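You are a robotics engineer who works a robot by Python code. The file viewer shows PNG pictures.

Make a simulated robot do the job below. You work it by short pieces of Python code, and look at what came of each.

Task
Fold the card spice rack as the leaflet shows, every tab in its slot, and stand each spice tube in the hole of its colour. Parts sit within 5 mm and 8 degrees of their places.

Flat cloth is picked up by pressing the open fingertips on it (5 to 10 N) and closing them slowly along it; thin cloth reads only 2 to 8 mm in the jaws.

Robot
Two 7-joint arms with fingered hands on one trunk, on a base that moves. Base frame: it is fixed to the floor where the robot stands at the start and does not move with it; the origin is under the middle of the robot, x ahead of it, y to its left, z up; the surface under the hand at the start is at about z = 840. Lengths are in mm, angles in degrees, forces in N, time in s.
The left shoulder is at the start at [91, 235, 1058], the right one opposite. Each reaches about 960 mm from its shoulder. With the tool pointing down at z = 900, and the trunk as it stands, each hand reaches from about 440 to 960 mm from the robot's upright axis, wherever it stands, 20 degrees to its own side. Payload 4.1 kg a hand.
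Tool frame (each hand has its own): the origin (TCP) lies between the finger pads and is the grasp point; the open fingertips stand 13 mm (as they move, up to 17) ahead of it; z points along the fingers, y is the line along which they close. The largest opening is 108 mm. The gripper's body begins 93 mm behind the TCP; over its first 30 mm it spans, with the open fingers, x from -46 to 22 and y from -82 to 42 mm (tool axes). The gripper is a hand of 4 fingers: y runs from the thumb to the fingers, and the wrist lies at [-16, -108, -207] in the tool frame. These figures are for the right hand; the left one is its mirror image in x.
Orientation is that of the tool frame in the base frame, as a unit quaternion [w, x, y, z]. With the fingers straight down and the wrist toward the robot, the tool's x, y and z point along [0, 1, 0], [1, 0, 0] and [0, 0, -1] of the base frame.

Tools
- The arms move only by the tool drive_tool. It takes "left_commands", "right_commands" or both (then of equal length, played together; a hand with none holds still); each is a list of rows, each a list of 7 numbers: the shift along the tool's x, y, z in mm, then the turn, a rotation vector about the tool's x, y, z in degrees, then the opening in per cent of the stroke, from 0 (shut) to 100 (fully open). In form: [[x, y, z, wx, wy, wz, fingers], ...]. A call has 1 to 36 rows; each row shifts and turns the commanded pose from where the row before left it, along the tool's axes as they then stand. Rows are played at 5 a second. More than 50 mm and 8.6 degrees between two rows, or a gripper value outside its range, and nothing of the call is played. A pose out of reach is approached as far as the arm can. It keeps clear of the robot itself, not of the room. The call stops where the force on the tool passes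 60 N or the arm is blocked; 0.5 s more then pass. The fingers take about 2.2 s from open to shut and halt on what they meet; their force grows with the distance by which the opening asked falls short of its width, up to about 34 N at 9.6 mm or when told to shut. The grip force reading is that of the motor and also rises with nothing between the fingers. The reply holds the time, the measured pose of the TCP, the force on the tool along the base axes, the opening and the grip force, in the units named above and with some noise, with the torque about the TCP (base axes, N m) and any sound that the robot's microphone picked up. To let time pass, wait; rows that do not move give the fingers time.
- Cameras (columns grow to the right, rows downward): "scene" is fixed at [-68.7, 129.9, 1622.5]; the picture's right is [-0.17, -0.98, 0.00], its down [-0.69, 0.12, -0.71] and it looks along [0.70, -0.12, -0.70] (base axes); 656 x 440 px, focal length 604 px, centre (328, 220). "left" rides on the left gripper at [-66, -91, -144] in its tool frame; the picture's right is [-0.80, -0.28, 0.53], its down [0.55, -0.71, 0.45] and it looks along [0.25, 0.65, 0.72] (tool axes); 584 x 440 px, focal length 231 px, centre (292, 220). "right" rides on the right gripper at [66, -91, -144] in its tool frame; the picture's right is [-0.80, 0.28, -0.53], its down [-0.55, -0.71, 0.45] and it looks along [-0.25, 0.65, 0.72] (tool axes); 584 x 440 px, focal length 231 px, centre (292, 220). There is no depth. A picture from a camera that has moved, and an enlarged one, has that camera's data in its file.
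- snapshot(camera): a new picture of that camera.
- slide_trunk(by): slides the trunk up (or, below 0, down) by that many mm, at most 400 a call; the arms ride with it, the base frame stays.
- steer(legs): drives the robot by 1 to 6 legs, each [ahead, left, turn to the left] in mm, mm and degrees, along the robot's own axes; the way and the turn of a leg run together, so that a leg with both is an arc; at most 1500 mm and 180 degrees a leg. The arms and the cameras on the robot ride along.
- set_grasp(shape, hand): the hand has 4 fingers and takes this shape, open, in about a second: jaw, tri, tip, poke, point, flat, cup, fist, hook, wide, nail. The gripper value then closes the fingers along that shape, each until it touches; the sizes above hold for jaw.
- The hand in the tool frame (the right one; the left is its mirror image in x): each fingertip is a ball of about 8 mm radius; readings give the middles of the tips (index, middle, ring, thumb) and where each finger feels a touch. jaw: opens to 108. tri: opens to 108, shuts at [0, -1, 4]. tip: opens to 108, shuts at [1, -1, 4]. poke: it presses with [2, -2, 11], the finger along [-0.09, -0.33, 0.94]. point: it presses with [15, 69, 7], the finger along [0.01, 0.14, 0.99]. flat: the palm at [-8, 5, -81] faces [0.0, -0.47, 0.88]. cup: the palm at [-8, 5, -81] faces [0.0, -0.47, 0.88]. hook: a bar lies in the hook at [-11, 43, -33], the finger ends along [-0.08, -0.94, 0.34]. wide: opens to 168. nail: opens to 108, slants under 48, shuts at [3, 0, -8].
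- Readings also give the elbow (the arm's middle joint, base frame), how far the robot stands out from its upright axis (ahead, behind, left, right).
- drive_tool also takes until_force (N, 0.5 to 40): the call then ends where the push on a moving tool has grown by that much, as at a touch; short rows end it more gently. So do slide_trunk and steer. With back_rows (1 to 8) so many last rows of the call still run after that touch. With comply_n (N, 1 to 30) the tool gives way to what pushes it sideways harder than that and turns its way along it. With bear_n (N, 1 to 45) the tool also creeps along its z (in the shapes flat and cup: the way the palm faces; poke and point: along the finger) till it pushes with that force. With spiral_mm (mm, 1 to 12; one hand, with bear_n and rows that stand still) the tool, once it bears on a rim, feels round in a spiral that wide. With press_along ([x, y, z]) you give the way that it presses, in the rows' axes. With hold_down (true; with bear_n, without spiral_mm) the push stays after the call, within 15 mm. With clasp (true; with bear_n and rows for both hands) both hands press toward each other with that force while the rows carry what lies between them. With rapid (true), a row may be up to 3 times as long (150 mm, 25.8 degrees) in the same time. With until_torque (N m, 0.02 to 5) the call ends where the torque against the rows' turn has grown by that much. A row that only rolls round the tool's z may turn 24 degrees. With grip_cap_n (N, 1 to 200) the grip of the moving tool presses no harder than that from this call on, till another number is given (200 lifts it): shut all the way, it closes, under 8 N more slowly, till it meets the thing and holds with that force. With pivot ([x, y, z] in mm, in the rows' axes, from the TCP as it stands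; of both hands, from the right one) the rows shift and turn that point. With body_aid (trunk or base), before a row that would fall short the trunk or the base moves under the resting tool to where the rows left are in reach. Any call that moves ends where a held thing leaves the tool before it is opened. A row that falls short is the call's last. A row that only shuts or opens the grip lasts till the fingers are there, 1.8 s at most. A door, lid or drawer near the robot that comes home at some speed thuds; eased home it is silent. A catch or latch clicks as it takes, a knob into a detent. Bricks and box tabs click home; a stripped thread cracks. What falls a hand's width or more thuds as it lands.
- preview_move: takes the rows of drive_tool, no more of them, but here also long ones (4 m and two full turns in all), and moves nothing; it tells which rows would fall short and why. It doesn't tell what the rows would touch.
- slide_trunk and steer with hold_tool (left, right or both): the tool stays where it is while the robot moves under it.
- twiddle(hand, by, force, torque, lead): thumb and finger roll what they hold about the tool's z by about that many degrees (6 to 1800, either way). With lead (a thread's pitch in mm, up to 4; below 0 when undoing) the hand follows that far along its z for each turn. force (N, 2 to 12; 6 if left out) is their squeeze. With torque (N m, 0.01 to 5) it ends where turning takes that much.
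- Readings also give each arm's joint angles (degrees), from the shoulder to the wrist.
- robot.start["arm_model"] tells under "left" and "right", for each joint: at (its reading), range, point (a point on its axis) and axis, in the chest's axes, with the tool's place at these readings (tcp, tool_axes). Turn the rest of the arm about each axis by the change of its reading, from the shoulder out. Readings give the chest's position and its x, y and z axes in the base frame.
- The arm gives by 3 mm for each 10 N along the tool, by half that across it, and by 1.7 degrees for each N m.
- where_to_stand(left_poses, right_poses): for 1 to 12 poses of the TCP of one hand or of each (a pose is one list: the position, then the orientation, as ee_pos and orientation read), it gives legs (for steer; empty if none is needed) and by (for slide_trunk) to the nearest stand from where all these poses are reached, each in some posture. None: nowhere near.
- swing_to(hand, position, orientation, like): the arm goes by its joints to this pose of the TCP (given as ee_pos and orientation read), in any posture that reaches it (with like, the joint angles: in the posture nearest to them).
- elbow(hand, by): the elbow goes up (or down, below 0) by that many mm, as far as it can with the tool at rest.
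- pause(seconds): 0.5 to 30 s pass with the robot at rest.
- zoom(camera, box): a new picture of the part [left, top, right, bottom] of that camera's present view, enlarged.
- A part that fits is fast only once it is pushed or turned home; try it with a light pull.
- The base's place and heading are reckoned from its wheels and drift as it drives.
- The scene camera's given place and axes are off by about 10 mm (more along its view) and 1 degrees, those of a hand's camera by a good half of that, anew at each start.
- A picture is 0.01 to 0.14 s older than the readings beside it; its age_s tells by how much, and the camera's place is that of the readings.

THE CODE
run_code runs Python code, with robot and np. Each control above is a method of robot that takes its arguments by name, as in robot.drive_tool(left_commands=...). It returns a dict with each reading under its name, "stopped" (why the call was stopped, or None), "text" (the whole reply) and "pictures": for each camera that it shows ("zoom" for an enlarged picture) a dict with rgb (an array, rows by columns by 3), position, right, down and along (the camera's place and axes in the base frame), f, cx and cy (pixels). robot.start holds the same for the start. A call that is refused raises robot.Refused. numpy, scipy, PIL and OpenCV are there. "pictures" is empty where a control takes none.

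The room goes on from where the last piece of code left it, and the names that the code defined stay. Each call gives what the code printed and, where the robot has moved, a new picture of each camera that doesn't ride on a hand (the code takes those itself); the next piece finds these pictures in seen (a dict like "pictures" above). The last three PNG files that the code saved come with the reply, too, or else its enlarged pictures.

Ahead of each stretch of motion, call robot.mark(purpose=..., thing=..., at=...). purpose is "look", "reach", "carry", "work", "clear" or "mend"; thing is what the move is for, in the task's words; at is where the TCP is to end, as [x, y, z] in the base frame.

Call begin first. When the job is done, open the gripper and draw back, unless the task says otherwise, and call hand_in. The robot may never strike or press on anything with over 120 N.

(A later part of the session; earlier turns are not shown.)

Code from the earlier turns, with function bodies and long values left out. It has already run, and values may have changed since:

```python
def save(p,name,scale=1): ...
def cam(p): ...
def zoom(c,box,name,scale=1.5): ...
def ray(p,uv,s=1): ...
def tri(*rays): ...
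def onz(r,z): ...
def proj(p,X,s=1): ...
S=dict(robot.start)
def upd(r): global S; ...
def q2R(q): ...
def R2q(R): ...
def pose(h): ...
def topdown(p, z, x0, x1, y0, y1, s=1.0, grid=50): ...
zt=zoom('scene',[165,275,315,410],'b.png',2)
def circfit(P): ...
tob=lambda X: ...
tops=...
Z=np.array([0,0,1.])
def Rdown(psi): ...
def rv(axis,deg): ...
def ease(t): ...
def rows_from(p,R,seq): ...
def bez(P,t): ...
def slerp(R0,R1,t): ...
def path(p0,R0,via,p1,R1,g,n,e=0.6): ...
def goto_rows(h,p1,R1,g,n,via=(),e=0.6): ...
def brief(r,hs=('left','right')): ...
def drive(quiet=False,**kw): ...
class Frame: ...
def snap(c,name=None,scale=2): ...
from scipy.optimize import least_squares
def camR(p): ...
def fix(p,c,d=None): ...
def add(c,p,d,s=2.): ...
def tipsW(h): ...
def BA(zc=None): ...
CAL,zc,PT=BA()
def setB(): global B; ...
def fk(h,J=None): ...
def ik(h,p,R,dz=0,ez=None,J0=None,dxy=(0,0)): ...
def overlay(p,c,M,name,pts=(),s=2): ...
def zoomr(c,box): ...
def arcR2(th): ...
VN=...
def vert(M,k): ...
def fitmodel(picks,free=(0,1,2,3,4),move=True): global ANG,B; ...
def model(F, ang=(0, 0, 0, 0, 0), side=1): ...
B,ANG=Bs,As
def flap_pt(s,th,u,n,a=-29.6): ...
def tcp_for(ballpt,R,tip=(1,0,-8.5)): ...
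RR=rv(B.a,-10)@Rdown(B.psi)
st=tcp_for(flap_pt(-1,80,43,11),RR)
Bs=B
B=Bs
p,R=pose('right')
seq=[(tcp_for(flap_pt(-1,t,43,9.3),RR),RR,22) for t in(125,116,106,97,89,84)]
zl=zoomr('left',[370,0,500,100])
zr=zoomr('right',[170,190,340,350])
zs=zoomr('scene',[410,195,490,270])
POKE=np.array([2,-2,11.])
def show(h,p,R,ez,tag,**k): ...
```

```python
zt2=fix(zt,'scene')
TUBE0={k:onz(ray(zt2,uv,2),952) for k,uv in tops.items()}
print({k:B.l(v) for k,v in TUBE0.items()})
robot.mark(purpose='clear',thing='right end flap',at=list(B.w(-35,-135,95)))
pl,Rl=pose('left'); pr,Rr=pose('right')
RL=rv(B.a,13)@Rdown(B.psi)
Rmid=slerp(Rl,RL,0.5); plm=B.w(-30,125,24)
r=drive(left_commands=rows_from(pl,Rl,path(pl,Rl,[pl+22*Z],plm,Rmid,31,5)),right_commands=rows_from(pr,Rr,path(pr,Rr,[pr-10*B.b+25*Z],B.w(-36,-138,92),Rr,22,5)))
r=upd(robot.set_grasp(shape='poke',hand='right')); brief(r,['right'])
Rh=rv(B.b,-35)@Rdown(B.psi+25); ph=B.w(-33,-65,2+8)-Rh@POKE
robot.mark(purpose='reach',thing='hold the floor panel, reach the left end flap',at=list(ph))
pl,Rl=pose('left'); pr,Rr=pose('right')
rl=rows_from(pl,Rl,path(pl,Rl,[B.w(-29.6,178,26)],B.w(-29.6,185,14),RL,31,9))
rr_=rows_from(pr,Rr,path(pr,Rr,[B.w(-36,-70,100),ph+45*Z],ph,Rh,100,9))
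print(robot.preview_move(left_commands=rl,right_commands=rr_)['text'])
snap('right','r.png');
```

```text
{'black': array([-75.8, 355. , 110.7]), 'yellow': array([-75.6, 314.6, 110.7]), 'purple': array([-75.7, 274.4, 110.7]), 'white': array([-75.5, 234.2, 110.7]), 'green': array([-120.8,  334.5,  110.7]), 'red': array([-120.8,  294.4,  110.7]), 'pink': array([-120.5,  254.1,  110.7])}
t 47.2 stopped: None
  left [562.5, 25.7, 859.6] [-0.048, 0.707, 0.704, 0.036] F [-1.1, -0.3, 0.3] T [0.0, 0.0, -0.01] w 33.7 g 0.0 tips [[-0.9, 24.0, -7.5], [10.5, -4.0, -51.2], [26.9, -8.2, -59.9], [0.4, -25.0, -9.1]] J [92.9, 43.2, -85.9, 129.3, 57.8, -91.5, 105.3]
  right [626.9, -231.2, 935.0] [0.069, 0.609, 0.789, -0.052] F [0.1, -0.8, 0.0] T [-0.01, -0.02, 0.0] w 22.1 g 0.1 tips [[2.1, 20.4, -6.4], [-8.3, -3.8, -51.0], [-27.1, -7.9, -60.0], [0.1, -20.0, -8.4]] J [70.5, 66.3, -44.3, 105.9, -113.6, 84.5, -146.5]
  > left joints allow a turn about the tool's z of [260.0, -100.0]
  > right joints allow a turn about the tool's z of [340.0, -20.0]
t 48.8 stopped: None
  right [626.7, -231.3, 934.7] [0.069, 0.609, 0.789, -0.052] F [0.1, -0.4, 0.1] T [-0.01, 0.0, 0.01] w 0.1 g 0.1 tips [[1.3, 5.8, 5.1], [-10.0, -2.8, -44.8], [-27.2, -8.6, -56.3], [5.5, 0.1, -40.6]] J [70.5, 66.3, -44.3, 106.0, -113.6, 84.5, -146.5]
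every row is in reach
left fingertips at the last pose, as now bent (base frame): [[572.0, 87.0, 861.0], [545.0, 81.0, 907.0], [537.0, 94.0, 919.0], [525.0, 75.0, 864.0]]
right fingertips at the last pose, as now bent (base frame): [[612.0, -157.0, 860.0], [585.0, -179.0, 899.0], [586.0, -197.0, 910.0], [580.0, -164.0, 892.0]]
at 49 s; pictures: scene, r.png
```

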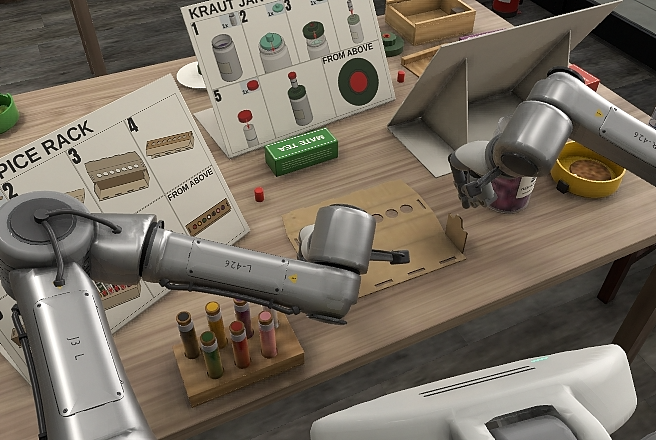

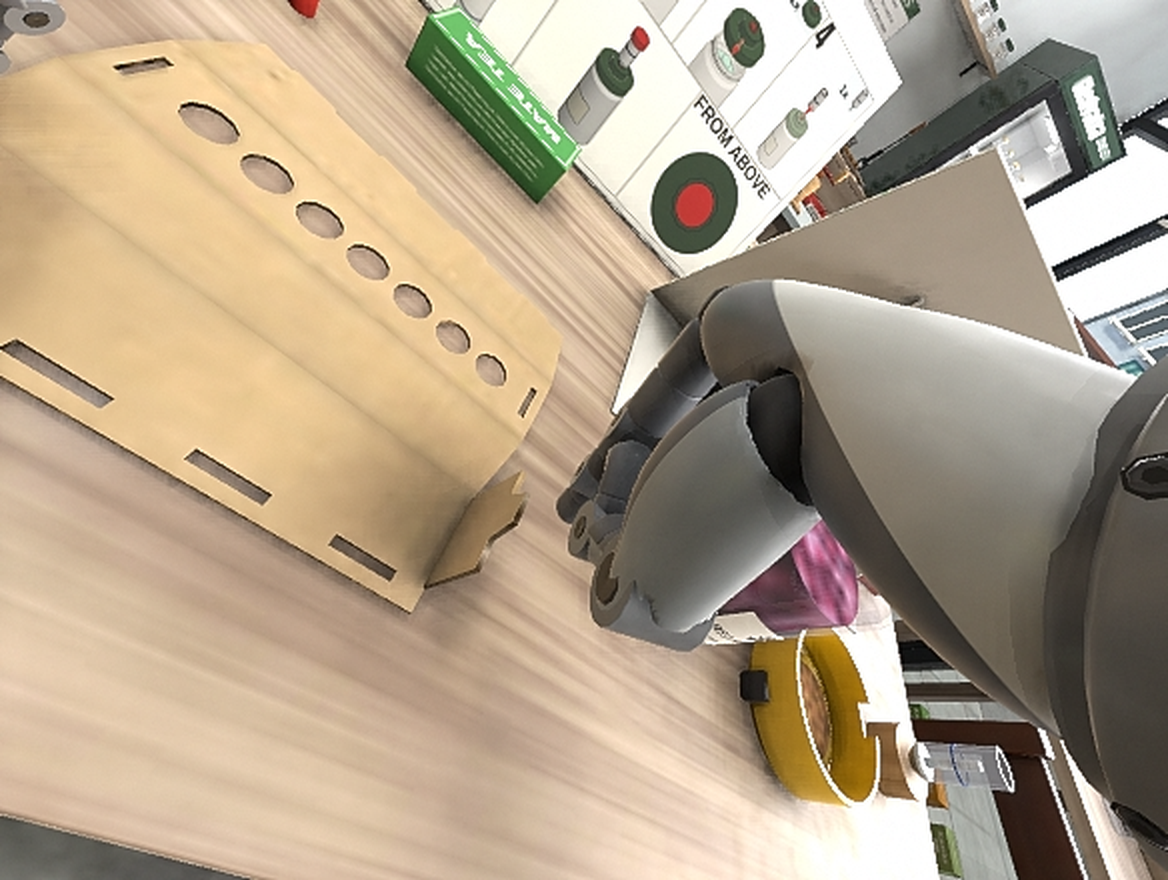

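```python
PB=np.array([1.3,5.8,5.1])
ph=B.w(-33,-65,1.5+8+5)-Rh@PB
pl,Rl=pose('left'); pr,Rr=pose('right')
rl=rows_from(pl,Rl,path(pl,Rl,[B.w(-29.6,178,26)],B.w(-29.6,185,12),RL,31,10))
rr_=rows_from(pr,Rr,path(pr,Rr,[B.w(-36,-70,100),ph+45*Z],ph,Rh,100,10))
r=drive(left_commands=rl,right_commands=rr_)
print(S['left_elbow'],S['right_elbow'],[B.l(t) for t in tipsW('right')])
p,R=pose('right'); dnR=list(map(float,R.T@-Z))
r=drive(right_commands=[[0,0,0,0,0,0,100]]*4,bear_n=14,press_along=dnR,hold_down=True)
print([B.l(t) for t in tipsW('right')],B.l(pose('left')[0]))
Rv=snap('right'); overlay(Rv,'right',model(B,ANG),'r.png',tipsW('left'))
Lv=snap('left'); overlay(Lv,'left',model(B,ANG),'l.png',tipsW('right'))
zl=zoomr('left',[200,200,360,330]); overlay(zl,'left',model(B,ANG),'b.png',tipsW('left'))
```

```text
t 51.3 stopped: None
  left [547.3, 82.8, 853.4] [-0.085, 0.606, 0.788, 0.066] F [-0.2, -0.1, 0.0] T [-0.01, 0.0, 0.05] w 33.7 g 0.0 tips [[-0.9, 24.0, -7.5], [10.5, -4.0, -51.2], [26.9, -8.2, -59.9], [0.4, -25.0, -9.1]] J [95.8, 44.3, -92.0, 131.9, 63.4, -99.6, 118.8]
  right [604.3, -166.0, 857.8] [0.227, 0.403, 0.866, 0.19] F [0.4, 0.5, 0.8] T [0.02, -0.02, 0.01] w 0.1 g 0.1 tips [[2.4, 1.2, 3.1], [-9.7, -3.8, -51.0], [-26.6, -7.5, -58.7], [6.1, -2.7, -44.5]] J [44.6, 71.2, -41.3, 124.9, -142.1, 38.7, -146.2]
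  > left joints allow a turn about the tool's z of [270.0, -90.0]
  > right joints allow a turn about the tool's z of [40.0, -20.0]
[445.2, 362.3, 1144.1] [269.2, -567.9, 991.6] [array([-38.3, -67.5,  13.9]), array([-68.3, -80.6,  58.9]), array([-69.5, -97.5,  67.4]), array([-69.4, -65.9,  50.3])]
t 52.6 stopped: None
  right [603.1, -165.9, 850.6] [0.23, 0.402, 0.865, 0.193] F [-1.4, -4.0, 13.9] T [0.06, -0.06, 0.03] w 0.1 g 0.0 tips [[1.6, 2.8, 4.2], [-9.7, -3.8, -51.0], [-26.6, -7.5, -58.7], [6.1, -2.7, -44.5]] J [43.4, 70.7, -41.1, 124.8, -143.8, 38.1, -145.8]
  > left_mean force [-0.01, -0.05, 0.04]
  > right_mean force [-1.37, -2.14, 9.21]
  > right_still pressing with 14
  > right_touch [[5.2, 5.3, 12.2], None, None, None]
  > right joints allow a turn about the tool's z of [30.0, -20.0]
[array([-37.3, -67.1,   6.9]), array([-69.8, -80.3,  51.4]), array([-71. , -97.2,  59.9]), array([-70.9, -65.5,  42.9])] [-31.4 186.   12.3]
at 53 s; pictures: scene, r.png, l.png, b.png
```

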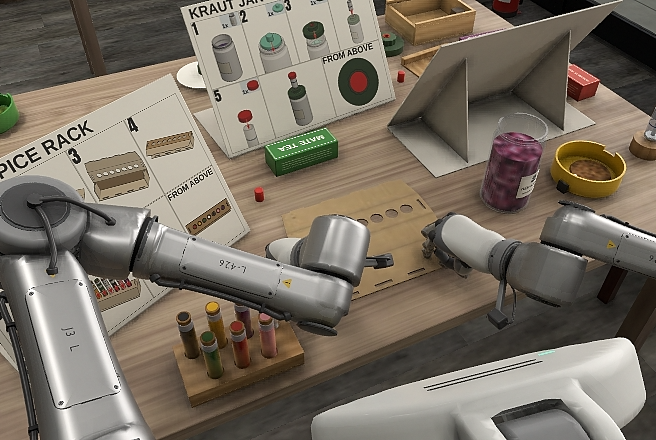

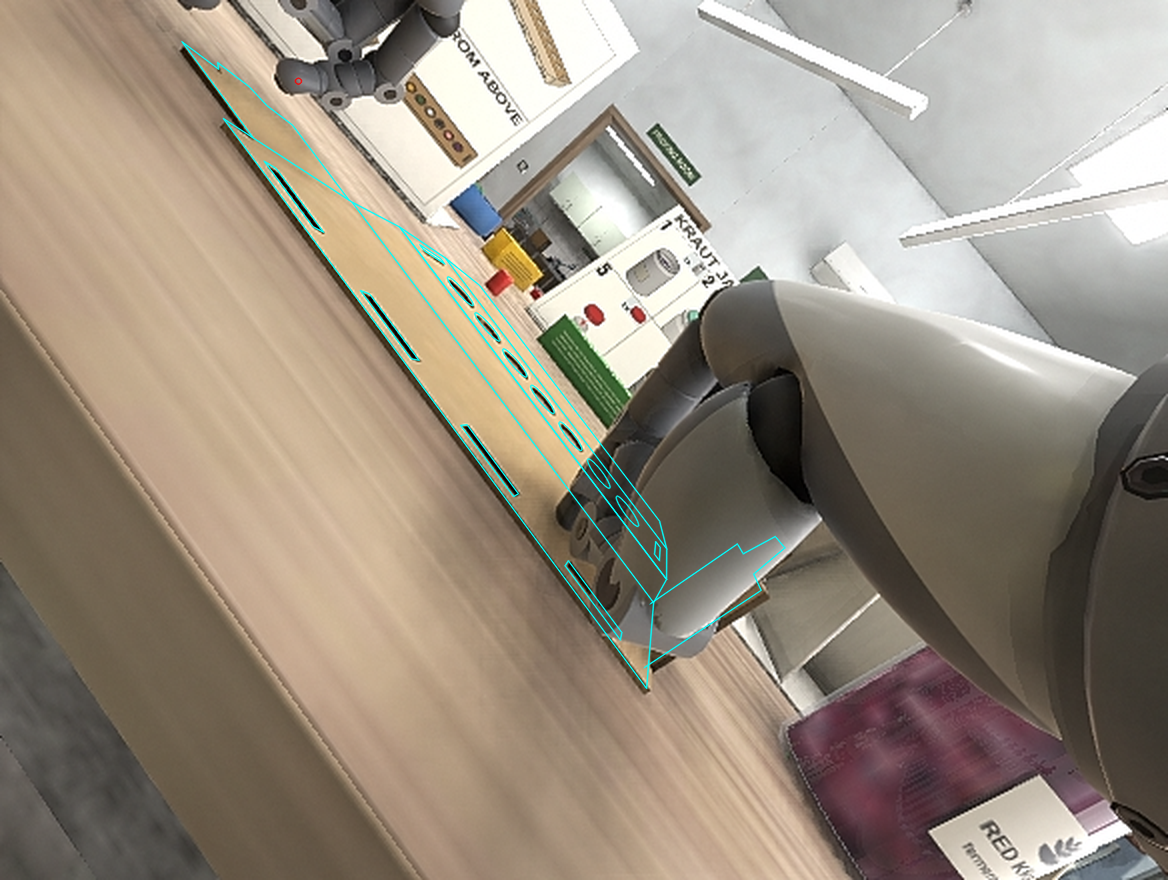

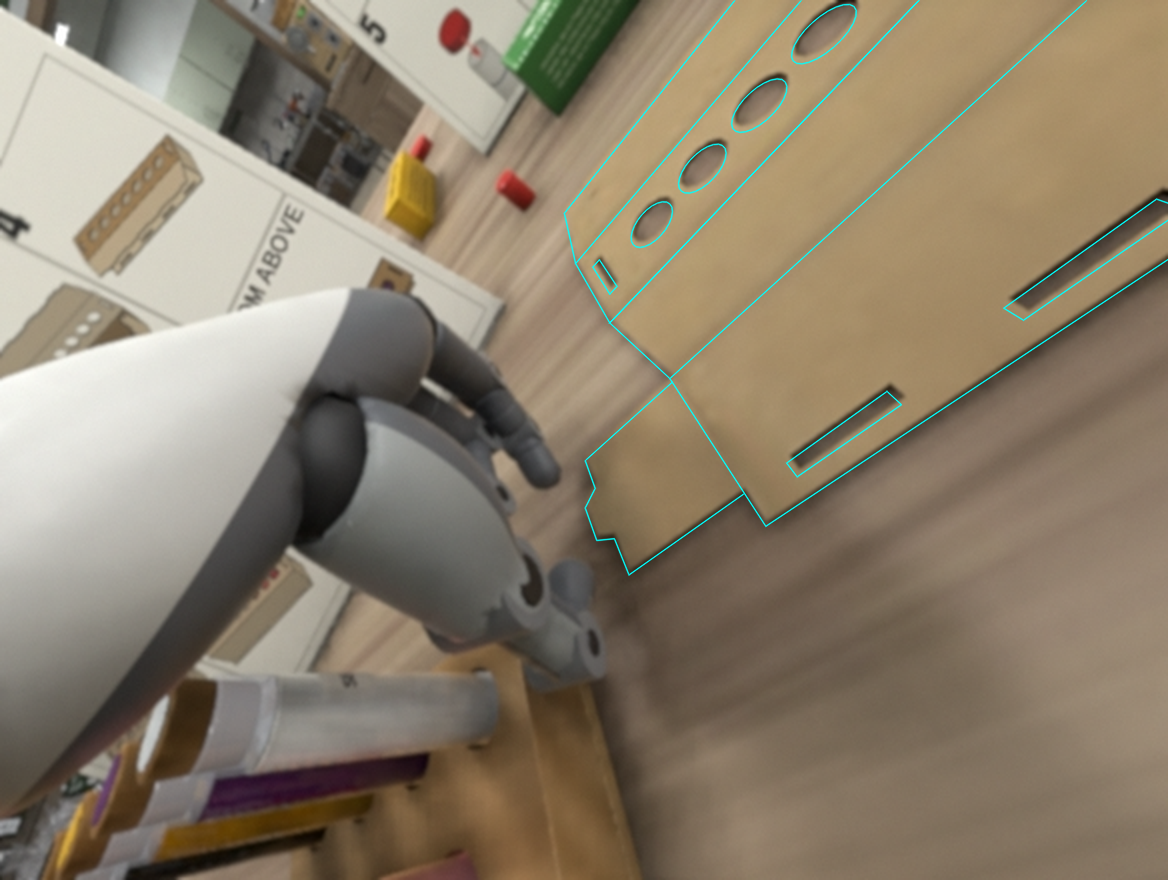

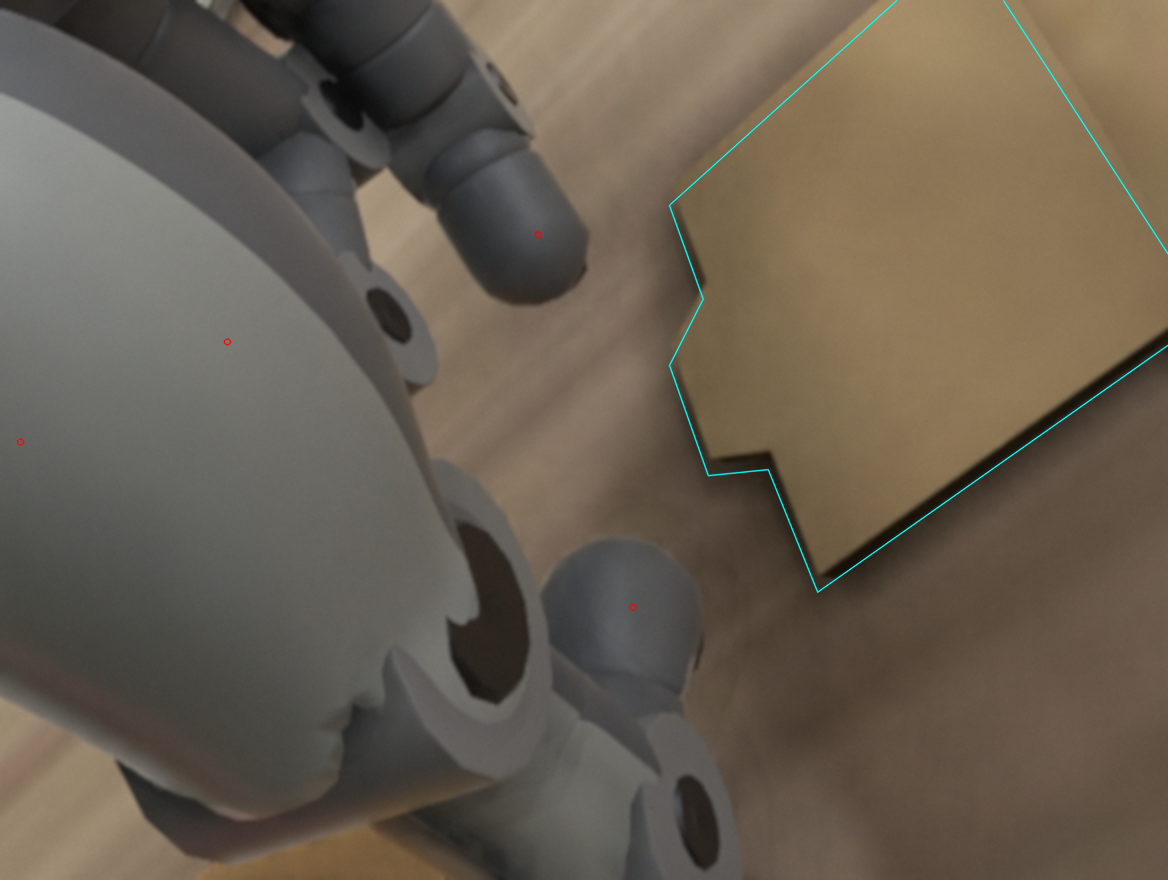

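```python
fitmodel([('left',zl,{'Lof':(677,193),'Ltbf':(707,283),'Lttf':(675,350),'Lttn':(712,458),'Ltbn':(770,451),'Lon':(819,575)}),('left',Lv,{'FL':(769,520),'H0':(653,222),'H1':(703,165),'H2':(761,101),'H3':(826,30)})],free=())
print([B.l(t) for t in tipsW('left')],B.l(pose('left')[0]))
z=zoomr('right',[80,0,210,75]); overlay(z,'right',model(B,ANG),'a.png',tipsW('left'))
```

```text
B [626.1 -89.2 841.3] 14.59 ang [ 0.  90.6  0.   0.   0. ] res mm [-0.3 -0.3  0.1  0.1 -0.1 -0.   0.1  0.2  0.3  0.2  0.4 -0.  -0.5  0.3  0.1 -0.7  0.4 -0.1 -0.1  0.4 -0.3  0. ]
[array([ -8.8, 185.1,  19.4]), array([-36.8, 186.7,  64.5]), array([-41.1, 200.9,  76.5]), array([-57.8, 185.8,  21.2])] [-32.8 187.4  12.3]
at 53 s; pictures: a.png
```

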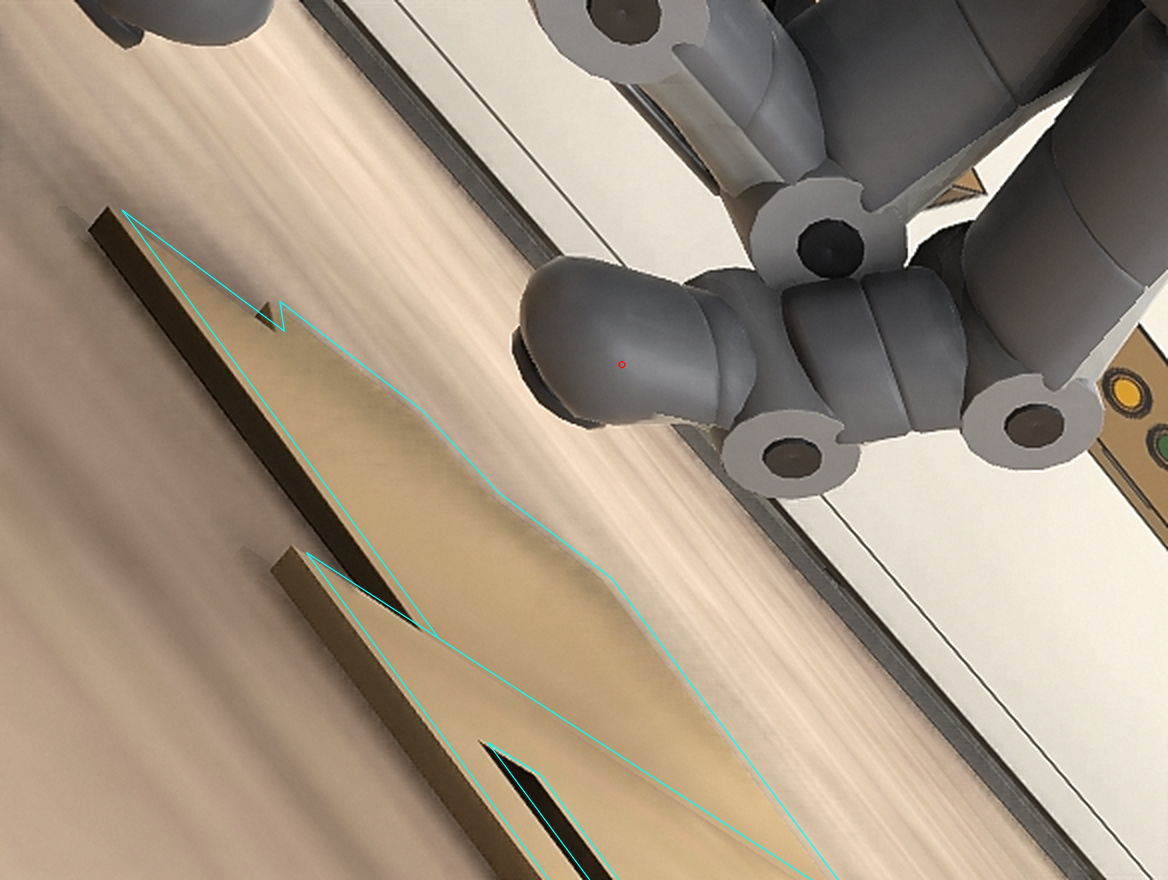

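```python
TH=3.0
robot.mark(purpose='reach',thing='tab of the left end flap',at=list(B.w(-29.6,185.3,1)))
RL=rv(B.a,12)@Rdown(B.psi)
p,R=pose('left'); dnL=list(map(float,R.T@-Z))
rows=goto_rows('left',B.w(-29.3,185.2,3.5),RL,31,3,e=0)+[[0,0,0,0,0,0,31]]*2
r=drive(left_commands=rows,bear_n=3,press_along=dnL)
print(B.l(pose('left')[0]))
r=drive(left_commands=[[0,0,0,0,0,0,0]]*7,bear_n=3,press_along=dnL,grip_cap_n=7)
print(B.l(pose('left')[0]),S['right_ft_force'])
zl=zoomr('left',[240,210,340,310]); overlay(zl,'left',model(B,ANG),'b.png',tipsW('left'))
z=zoomr('right',[60,0,190,75]); overlay(z,'right',model(B,ANG),'a.png',tipsW('left'))
```

```text
t 54.1 stopped: None
  left [552.3, 81.9, 841.9] [-0.083, 0.605, 0.789, 0.067] F [0.2, -0.1, 2.8] T [-0.01, -0.11, 0.02] w 33.8 g 0.1 tips [[-1.4, 22.9, -8.0], [10.5, -4.0, -51.2], [26.9, -8.2, -59.9], [0.4, -25.0, -9.1]] J [94.5, 43.5, -93.0, 130.7, 61.4, -99.0, 118.6]
  > left_mean force [0.15, 0.43, 2.24]
  > left_touch [[-5.1, 22.4, 1.2], None, None, None]
  > right_mean force [-1.27, -2.7, 14.07]
  > right_still pressing with 14
  > right_touch [[4.6, 3.2, 10.3], None, None, None]
  > left joints allow a turn about the tool's z of [270.0, -60.0]
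[-28.4 184.2   0.6]
t 57.0 stopped: None
  left [552.2, 82.4, 842.0] [-0.083, 0.605, 0.789, 0.067] F [-1.5, 3.2, 3.2] T [-0.03, 0.03, -0.02] w 9.8 g 6.9 tips [[-2.1, 13.1, -7.8], [9.1, -2.7, -63.0], [26.9, -4.5, -71.2], [-0.8, -13.1, -9.0]] J [94.5, 43.6, -92.9, 130.7, 61.6, -99.0, 118.5]
  > left_mean force [-1.67, 1.92, 2.96]
  > left_touch [[-6.2, 9.7, 0.8], None, None, [-6.7, -7.9, 0.0]]
  > right_mean force [0.47, -1.56, 13.38]
  > right_still pressing with 14
  > right_touch [[3.6, 2.5, 10.6], None, None, None]
  > left joints allow a turn about the tool's z of [270.0, -60.0]
[-28.3 184.7   0.7] [0.4, -1.6, 14.2]
at 57 s; pictures: scene, b.png, a.png
```

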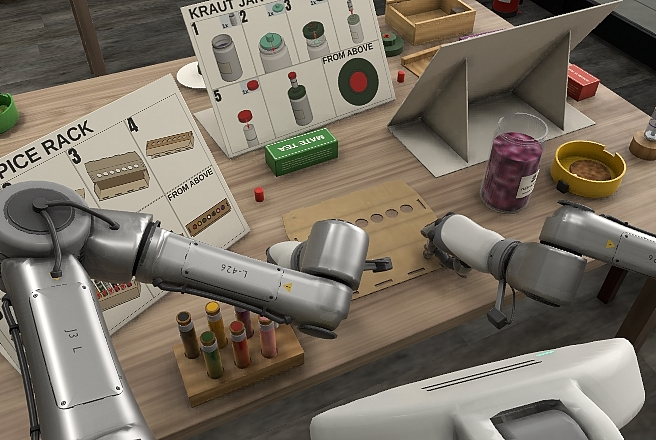

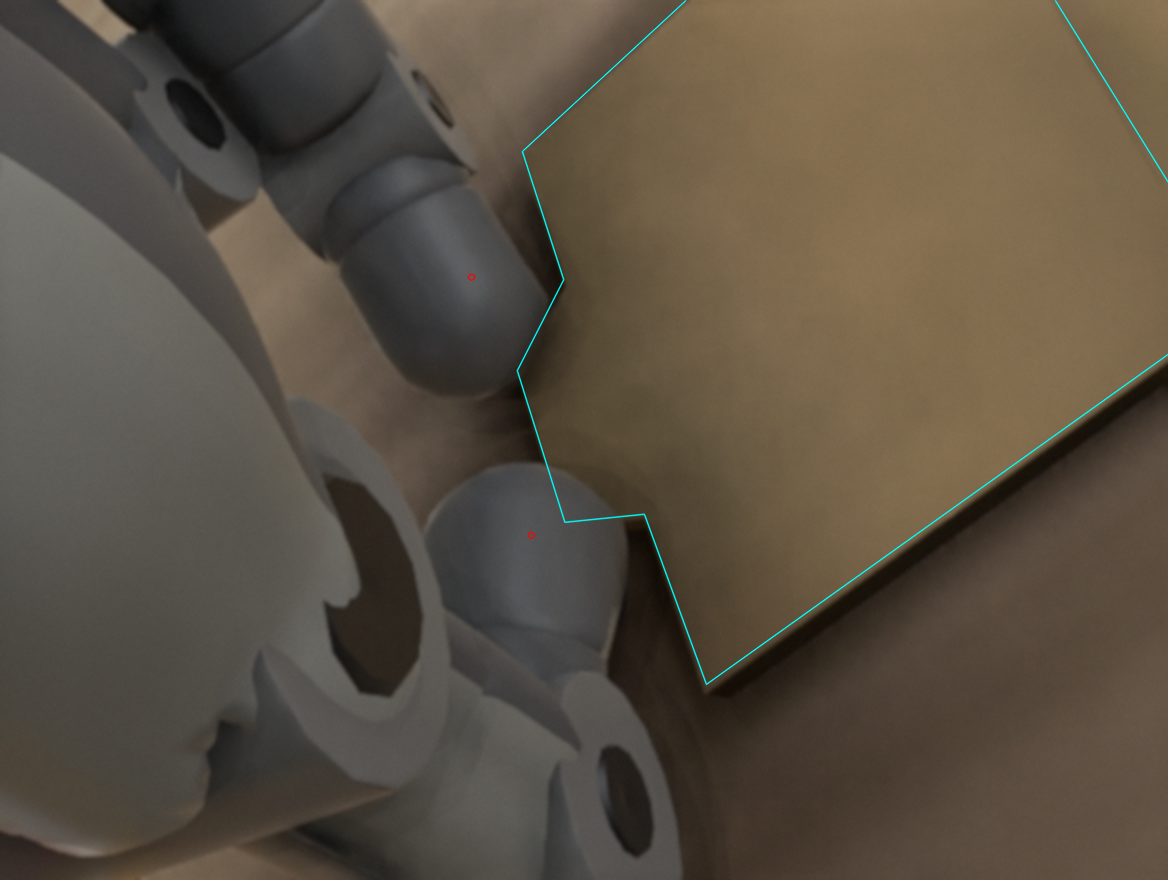

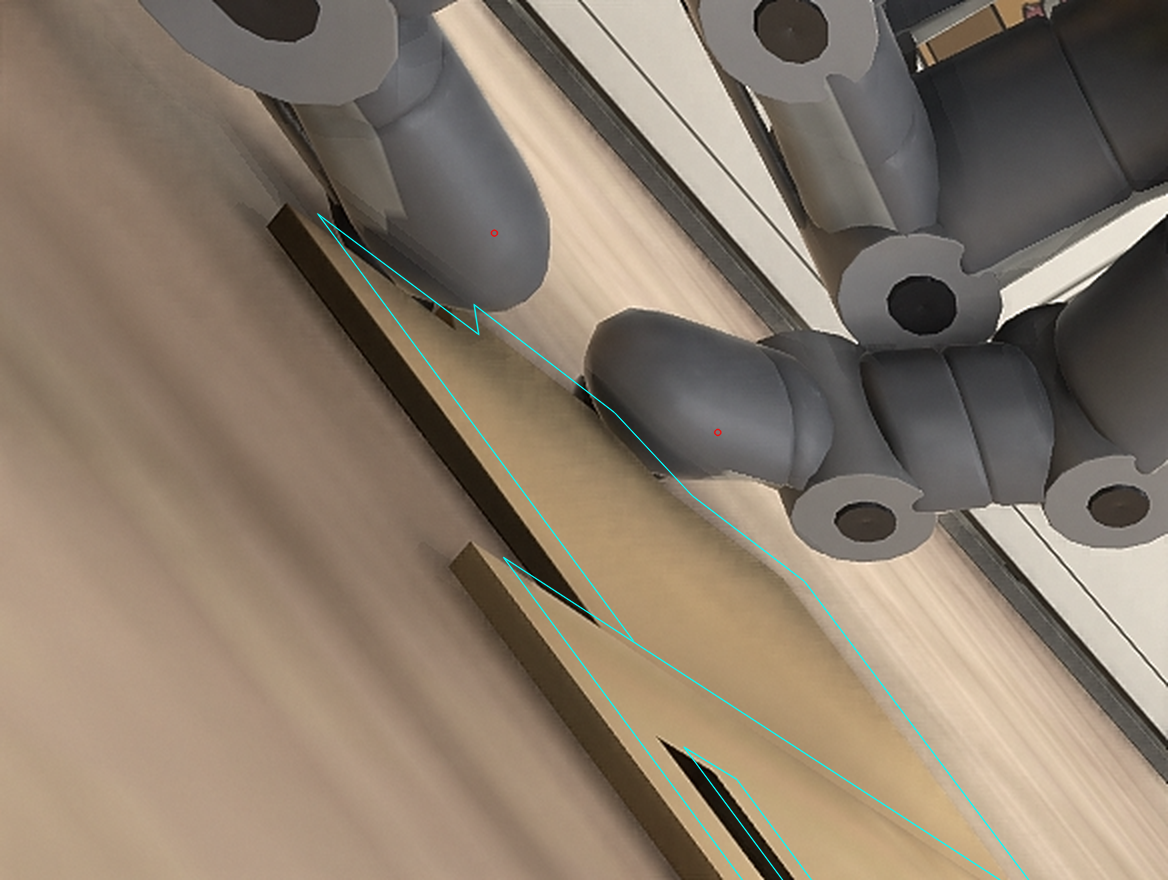

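```python
robot.mark(purpose='work',thing='fold the left end flap up',at=list(B.w(-29.6,143,55)))
p0,R0=pose('left'); c0=p0+R0@np.array([-6.4,0.9,0.3]); off=p0-c0
hinge=B.w(B.l(c0)[0],125.6,0.5); print(B.l(c0))
def arcL(th):
    Rr=rv(B.a,14*np.clip(th/60,0,1)); k=1-0.025*np.clip(th/10,0,1)
    return hinge+rv(B.a,th)@(c0-hinge)*k+Rr@off,Rr@R0,0
r=drive(left_commands=rows_from(p0,R0,[arcL(t) for t in(3,8,15,23,31,39,47,55,63,70,75)]))
print(B.l(pose('left')[0]),S['right_ft_force'],S['left_elbow'])
zl=zoomr('left',[230,180,410,330]); overlay(zl,'left',model(B,(75,90,0,0,0)),'b.png',tipsW('left'))
z=zoomr('right',[70,0,250,120]); overlay(z,'right',model(B,(75,90,0,0,0)),'a.png',tipsW('left'))
```

```text
[-27.4 178.5  -1. ]
t 59.7 stopped: None
  left [561.1, 45.0, 895.9] [-0.176, 0.594, 0.773, 0.14] F [-2.9, 2.5, 7.7] T [-0.04, 0.0, 0.0] w 8.8 g 7.2 tips [[-2.1, 13.1, -7.8], [9.0, -2.1, -63.0], [26.6, -4.6, -71.1], [-1.2, -11.9, -7.9]] J [111.9, 32.7, -99.6, 119.0, 80.3, -98.5, 111.8]
  > left_touch [[-6.1, 11.3, 1.1], None, None, [-5.8, -8.4, 1.1]]
  > right_still pressing with 14
  > right_touch [[4.1, 2.4, 9.0], None, None, None]
  > left joints allow a turn about the tool's z of [230.0, -90.0]
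[-29.1 146.3  54.6] [-1.7, -3.5, 13.2] [441.7, 260.0, 1223.5]
at 60 s; pictures: scene, b.png, a.png
```

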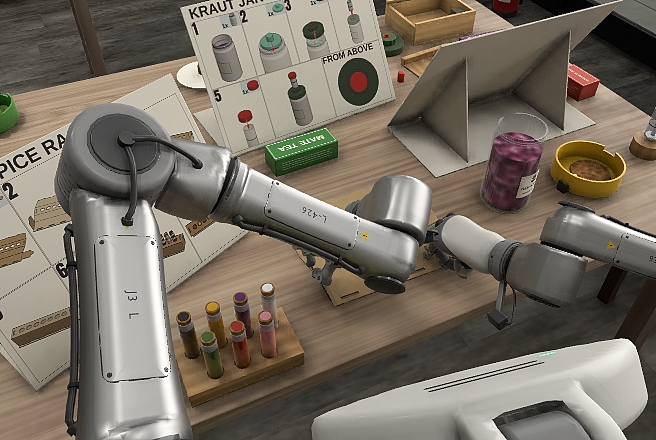

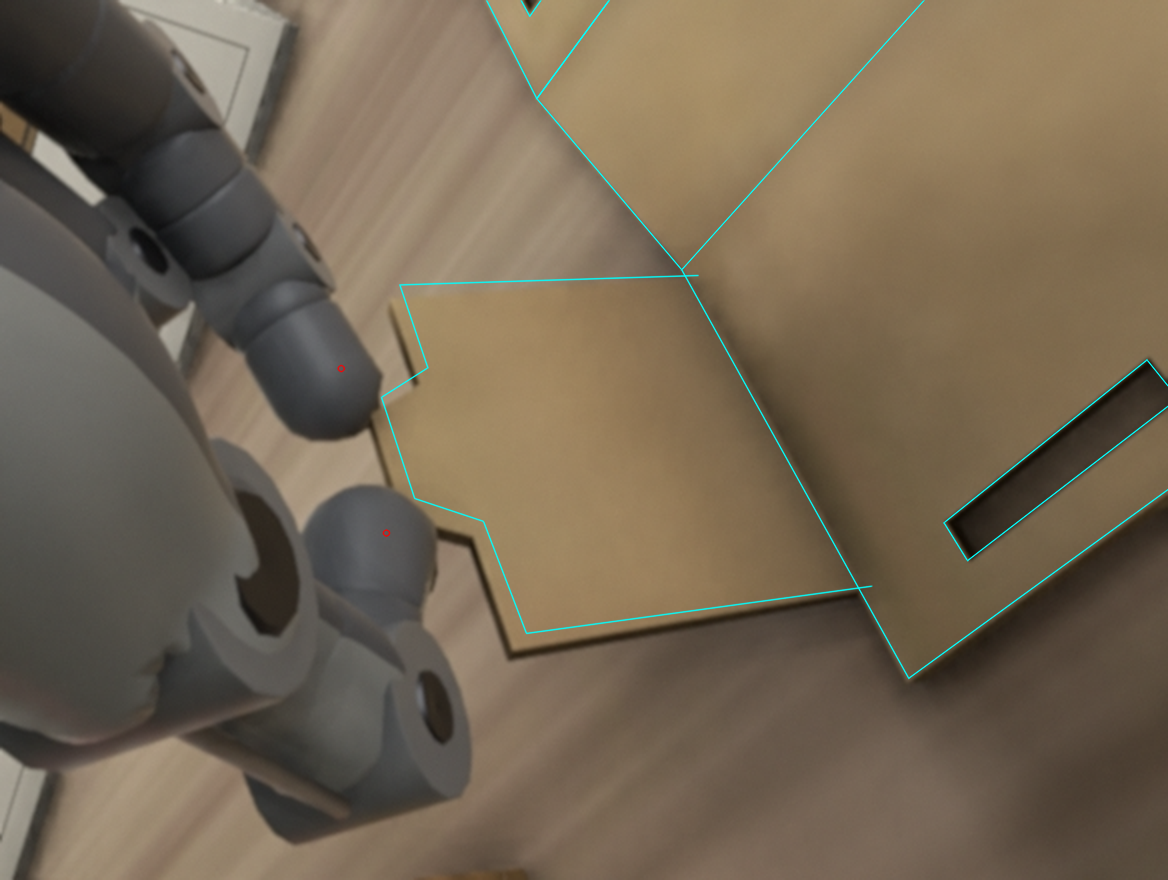

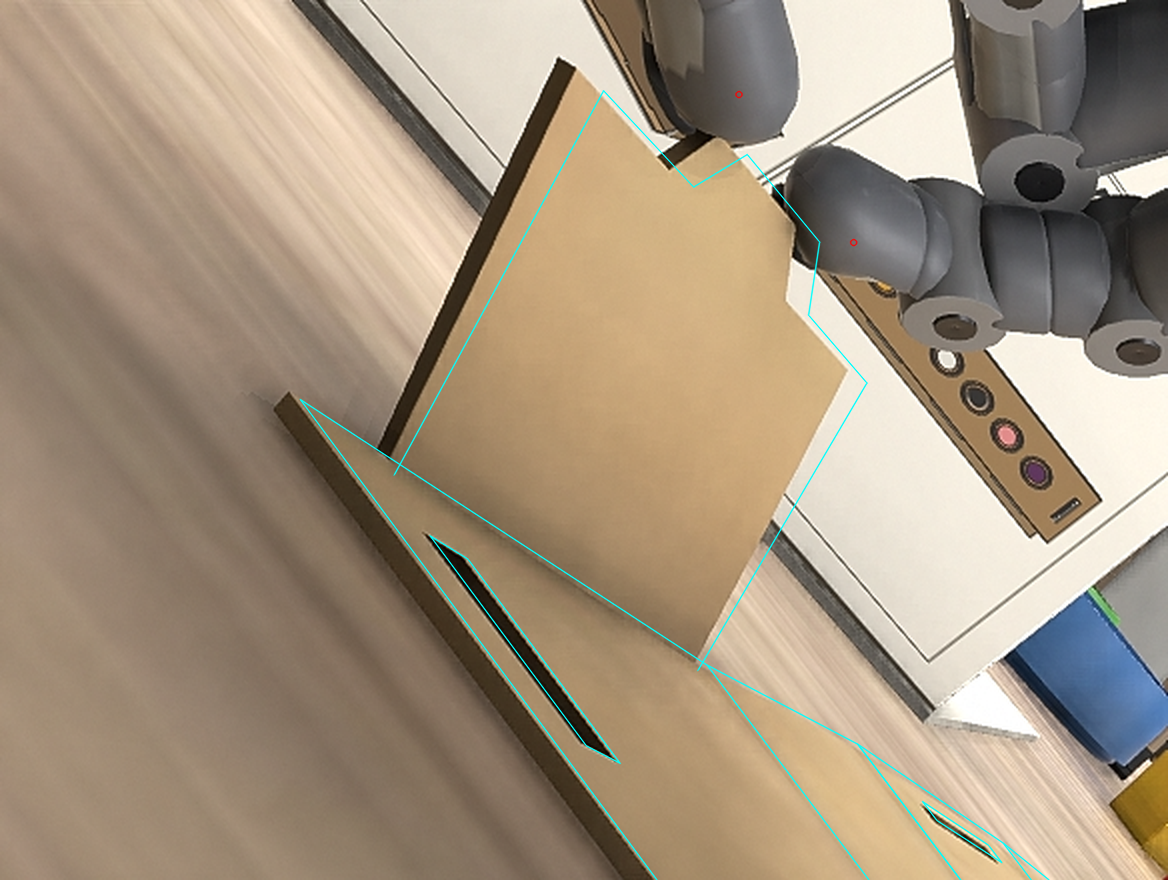

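```python
robot.mark(purpose='work',thing='fold the left end flap over',at=list(B.w(-29.6,96,44)))
def arcL2(th):
    s=np.clip((th-75)/55,0,1); Rr=rv(B.a,14-8*s); k=0.975+0.02*s
    return hinge+rv(B.a,th)@(c0-hinge)*k+Rr@off,Rr@R0,0
pc,Rc,_=arcL(75)
r=drive(left_commands=rows_from(pc,Rc,[arcL2(t) for t in(80,88,97,106,114,121,127,130)]))
print(B.l(pose('left')[0]),S['right_ft_force'],S['left_elbow'])
zl=zoomr('left',[230,180,410,330]); overlay(zl,'left',model(B,(128,90,0,0,0)),'b.png',tipsW('left'))
zr=zoomr('right',[90,0,270,130]); overlay(zr,'right',model(B,(128,90,0,0,0)),'a.png',tipsW('left'))
```

```text
t 61.8 stopped: None
  left [574.3, -3.0, 888.9] [-0.124, 0.605, 0.78, 0.1] F [2.5, -3.8, 7.0] T [-0.02, -0.03, -0.02] w 9.9 g 4.7 tips [[-3.7, 13.0, -6.2], [8.9, -2.8, -59.9], [27.5, -6.1, -68.3], [-2.0, -12.0, -9.0]] J [110.8, 29.8, -97.8, 115.2, 77.6, -94.0, 114.6]
  > left_touch [[-4.4, 9.3, -0.3], None, None, [-3.9, -8.7, -0.2]]
  > right_still pressing with 14
  > right_touch [[4.7, 5.1, 11.4], None, None, None]
  > left joints allow a turn about the tool's z of [250.0, -90.0]
[-28.4  96.5  47.6] [-4.8, -3.5, 14.3] [447.6, 245.2, 1212.1]
at 62 s; pictures: scene, b.png, a.png
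```

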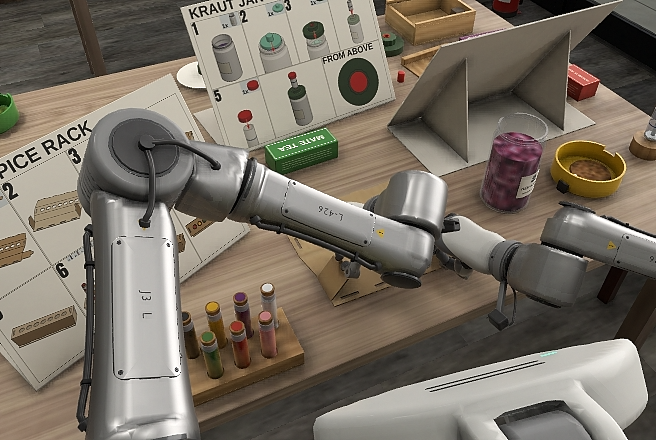

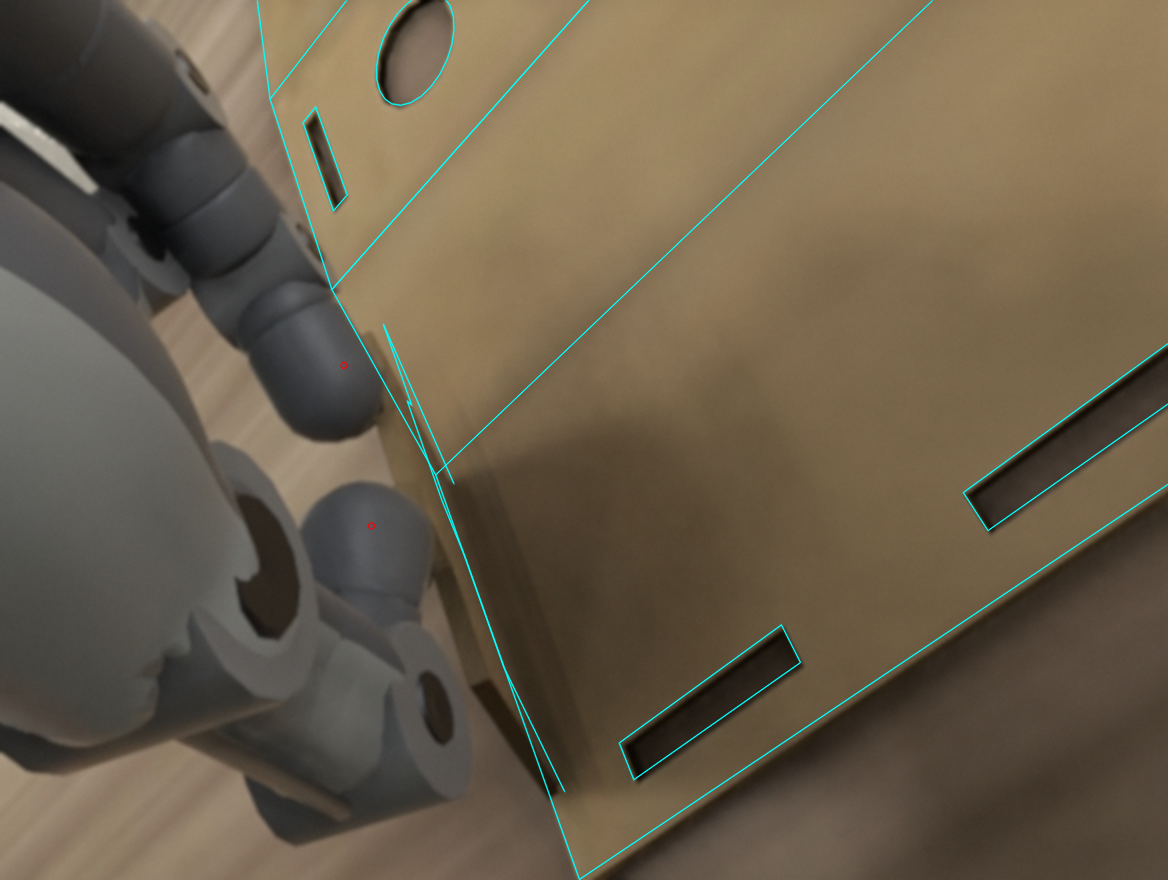

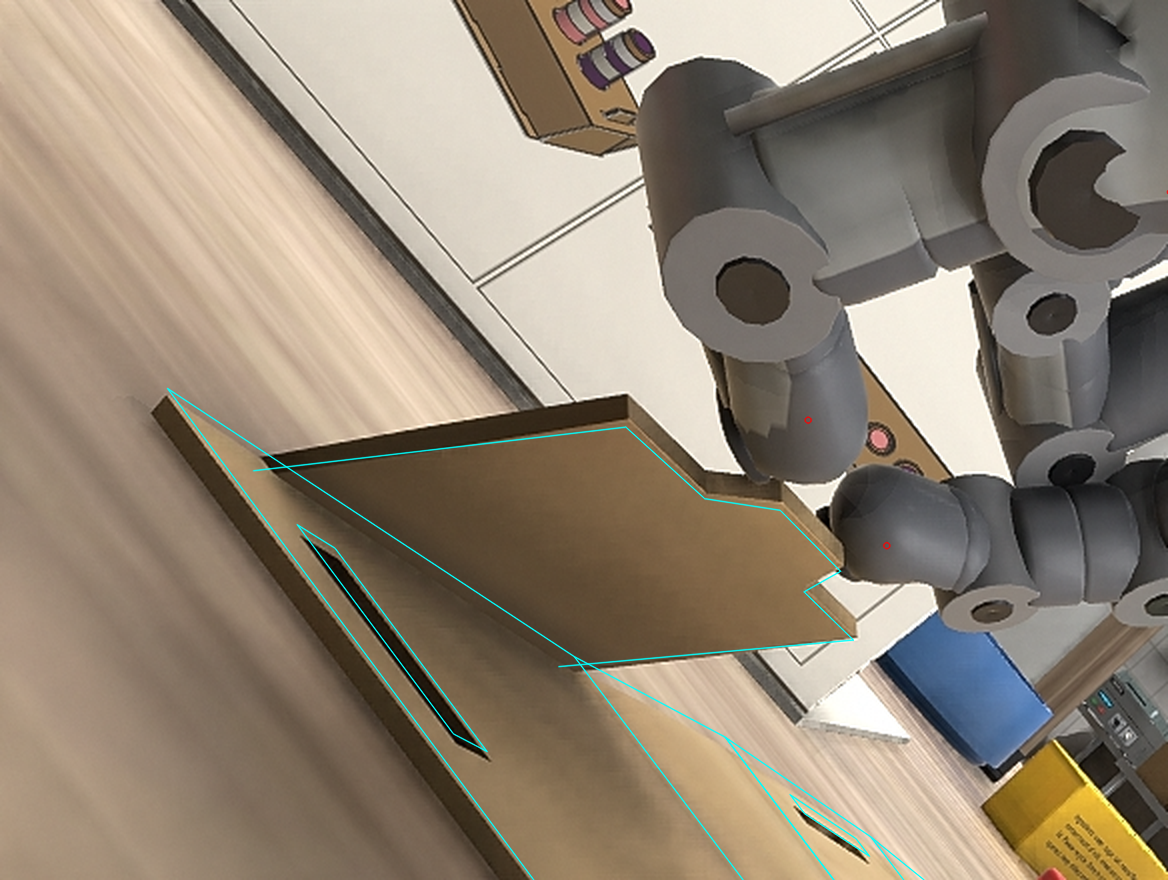

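```python
def fitang(c,p,d,free,a0):
    # angle only: the camera may be shifted by a few mm
    def res(x):
        a=np.array(a0,float); a[list(free)]=x[6:]; M=model(B,a); q=fix(p,c,CAL[c]+x[:6]); o=[]
        for k,uv in d.items():
            X=vert(M,k); o+=list((proj(q,X,2)-uv)*np.linalg.norm(X-q['position'])/q['f']/2)
        return np.r_[o,x[:3]*0.15,x[3:6]*1.0]
    s=least_squares(res,np.r_[np.zeros(6),np.array(a0,float)[list(free)]]); print('ang',s.x[6:],'cam',s.x[:6],'res',s.fun[:-6]); return s.x[6:]
for i in range(4):
    for j in range(4): VN['s%d%d'%(i,j)]=('fs%d'%i,j)
th=fitang('right',zr,{'FL':(166,395),'Lon':(630,419),'Ltbn':(705,489),'Lttn':(780,502),'Lof':(856,637),'s01':(300,533),'s02':(455,742),'s03':(489,760)},(0,),(127,90,0,0,0))[0]
```

```text
ang [126.1] cam [-0.8 -0.8  0.8  0.1  0.1  0.1] res [ 0.3  0.1 -0.3 -0.   0.3  0.4  0.4 -0.1 -0.1 -0.3 -0.3 -0.1 -0.   0.  -0.1 -0.1]
at 62 s; pictures: none, as the robot has not moved
```

```python
pc,Rc,_=arcL2(130)
r=drive(left_commands=rows_from(pc,Rc,[arcL2(t) for t in(133,135.3)]))
zr=zoomr('right',[90,0,270,130]); overlay(zr,'right',model(B,(131.5,90,0,0,0)),'a.png')
pc,Rc,_=arcL2(135.3)
def arcL3(th,up=0,g=0):
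    Rr=rv(B.a,6); return hinge+rv(B.a,th)@(c0-hinge)*1.01+Rr@off+up*Z,Rr@R0,g
r=drive(left_commands=rows_from(pc,Rc,[arcL3(t) for t in(129,120,110,101,96)]+[arcL3(95,2,28),arcL3(95,6,28),arcL3(95,10,28)]))
zr2=zoomr('right',[70,0,250,130]); overlay(zr2,'right',model(B,(90,90,0,0,0)),'b.png')
zl=zoomr('left',[230,180,410,330]); overlay(zl,'left',model(B,(90,90,0,0,0)),'c.png',tipsW('left'))
```

```text
t 62.7 stopped: None
  left [574.9, -7.8, 885.9] [-0.124, 0.605, 0.78, 0.099] F [0.8, -4.2, 8.2] T [-0.01, -0.01, -0.03] w 9.2 g 4.6 tips [[-3.7, 13.0, -6.2], [8.9, -2.8, -59.9], [27.5, -6.1, -68.3], [-2.0, -12.0, -9.0]] J [110.6, 29.3, -97.9, 114.7, 77.5, -94.0, 114.7]
  > left_touch [[-3.9, 10.2, 1.5], None, None, [-4.0, -8.6, 0.2]]
  > right_still pressing with 14
  > right_touch [[2.7, 1.5, 8.3], None, None, None]
  > left joints allow a turn about the tool's z of [250.0, -90.0]
t 65.4 stopped: None
  left [566.0, 28.1, 906.2] [-0.128, 0.604, 0.78, 0.099] F [0.1, 0.2, -0.2] T [0.01, 0.02, -0.01] w 29.5 g 0.2 tips [[-1.4, 22.8, -6.8], [9.4, -3.2, -50.5], [26.5, -6.5, -60.4], [-0.1, -22.9, -9.4]] J [111.5, 35.1, -97.1, 120.0, 78.4, -94.8, 113.9]
  > right_still pressing with 14
  > right_touch [[2.9, 1.9, 8.5], None, None, None]
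  > left joints allow a turn about the tool's z of [250.0, -90.0]
at 65 s; pictures: scene, a.png, b.png, c.png
```

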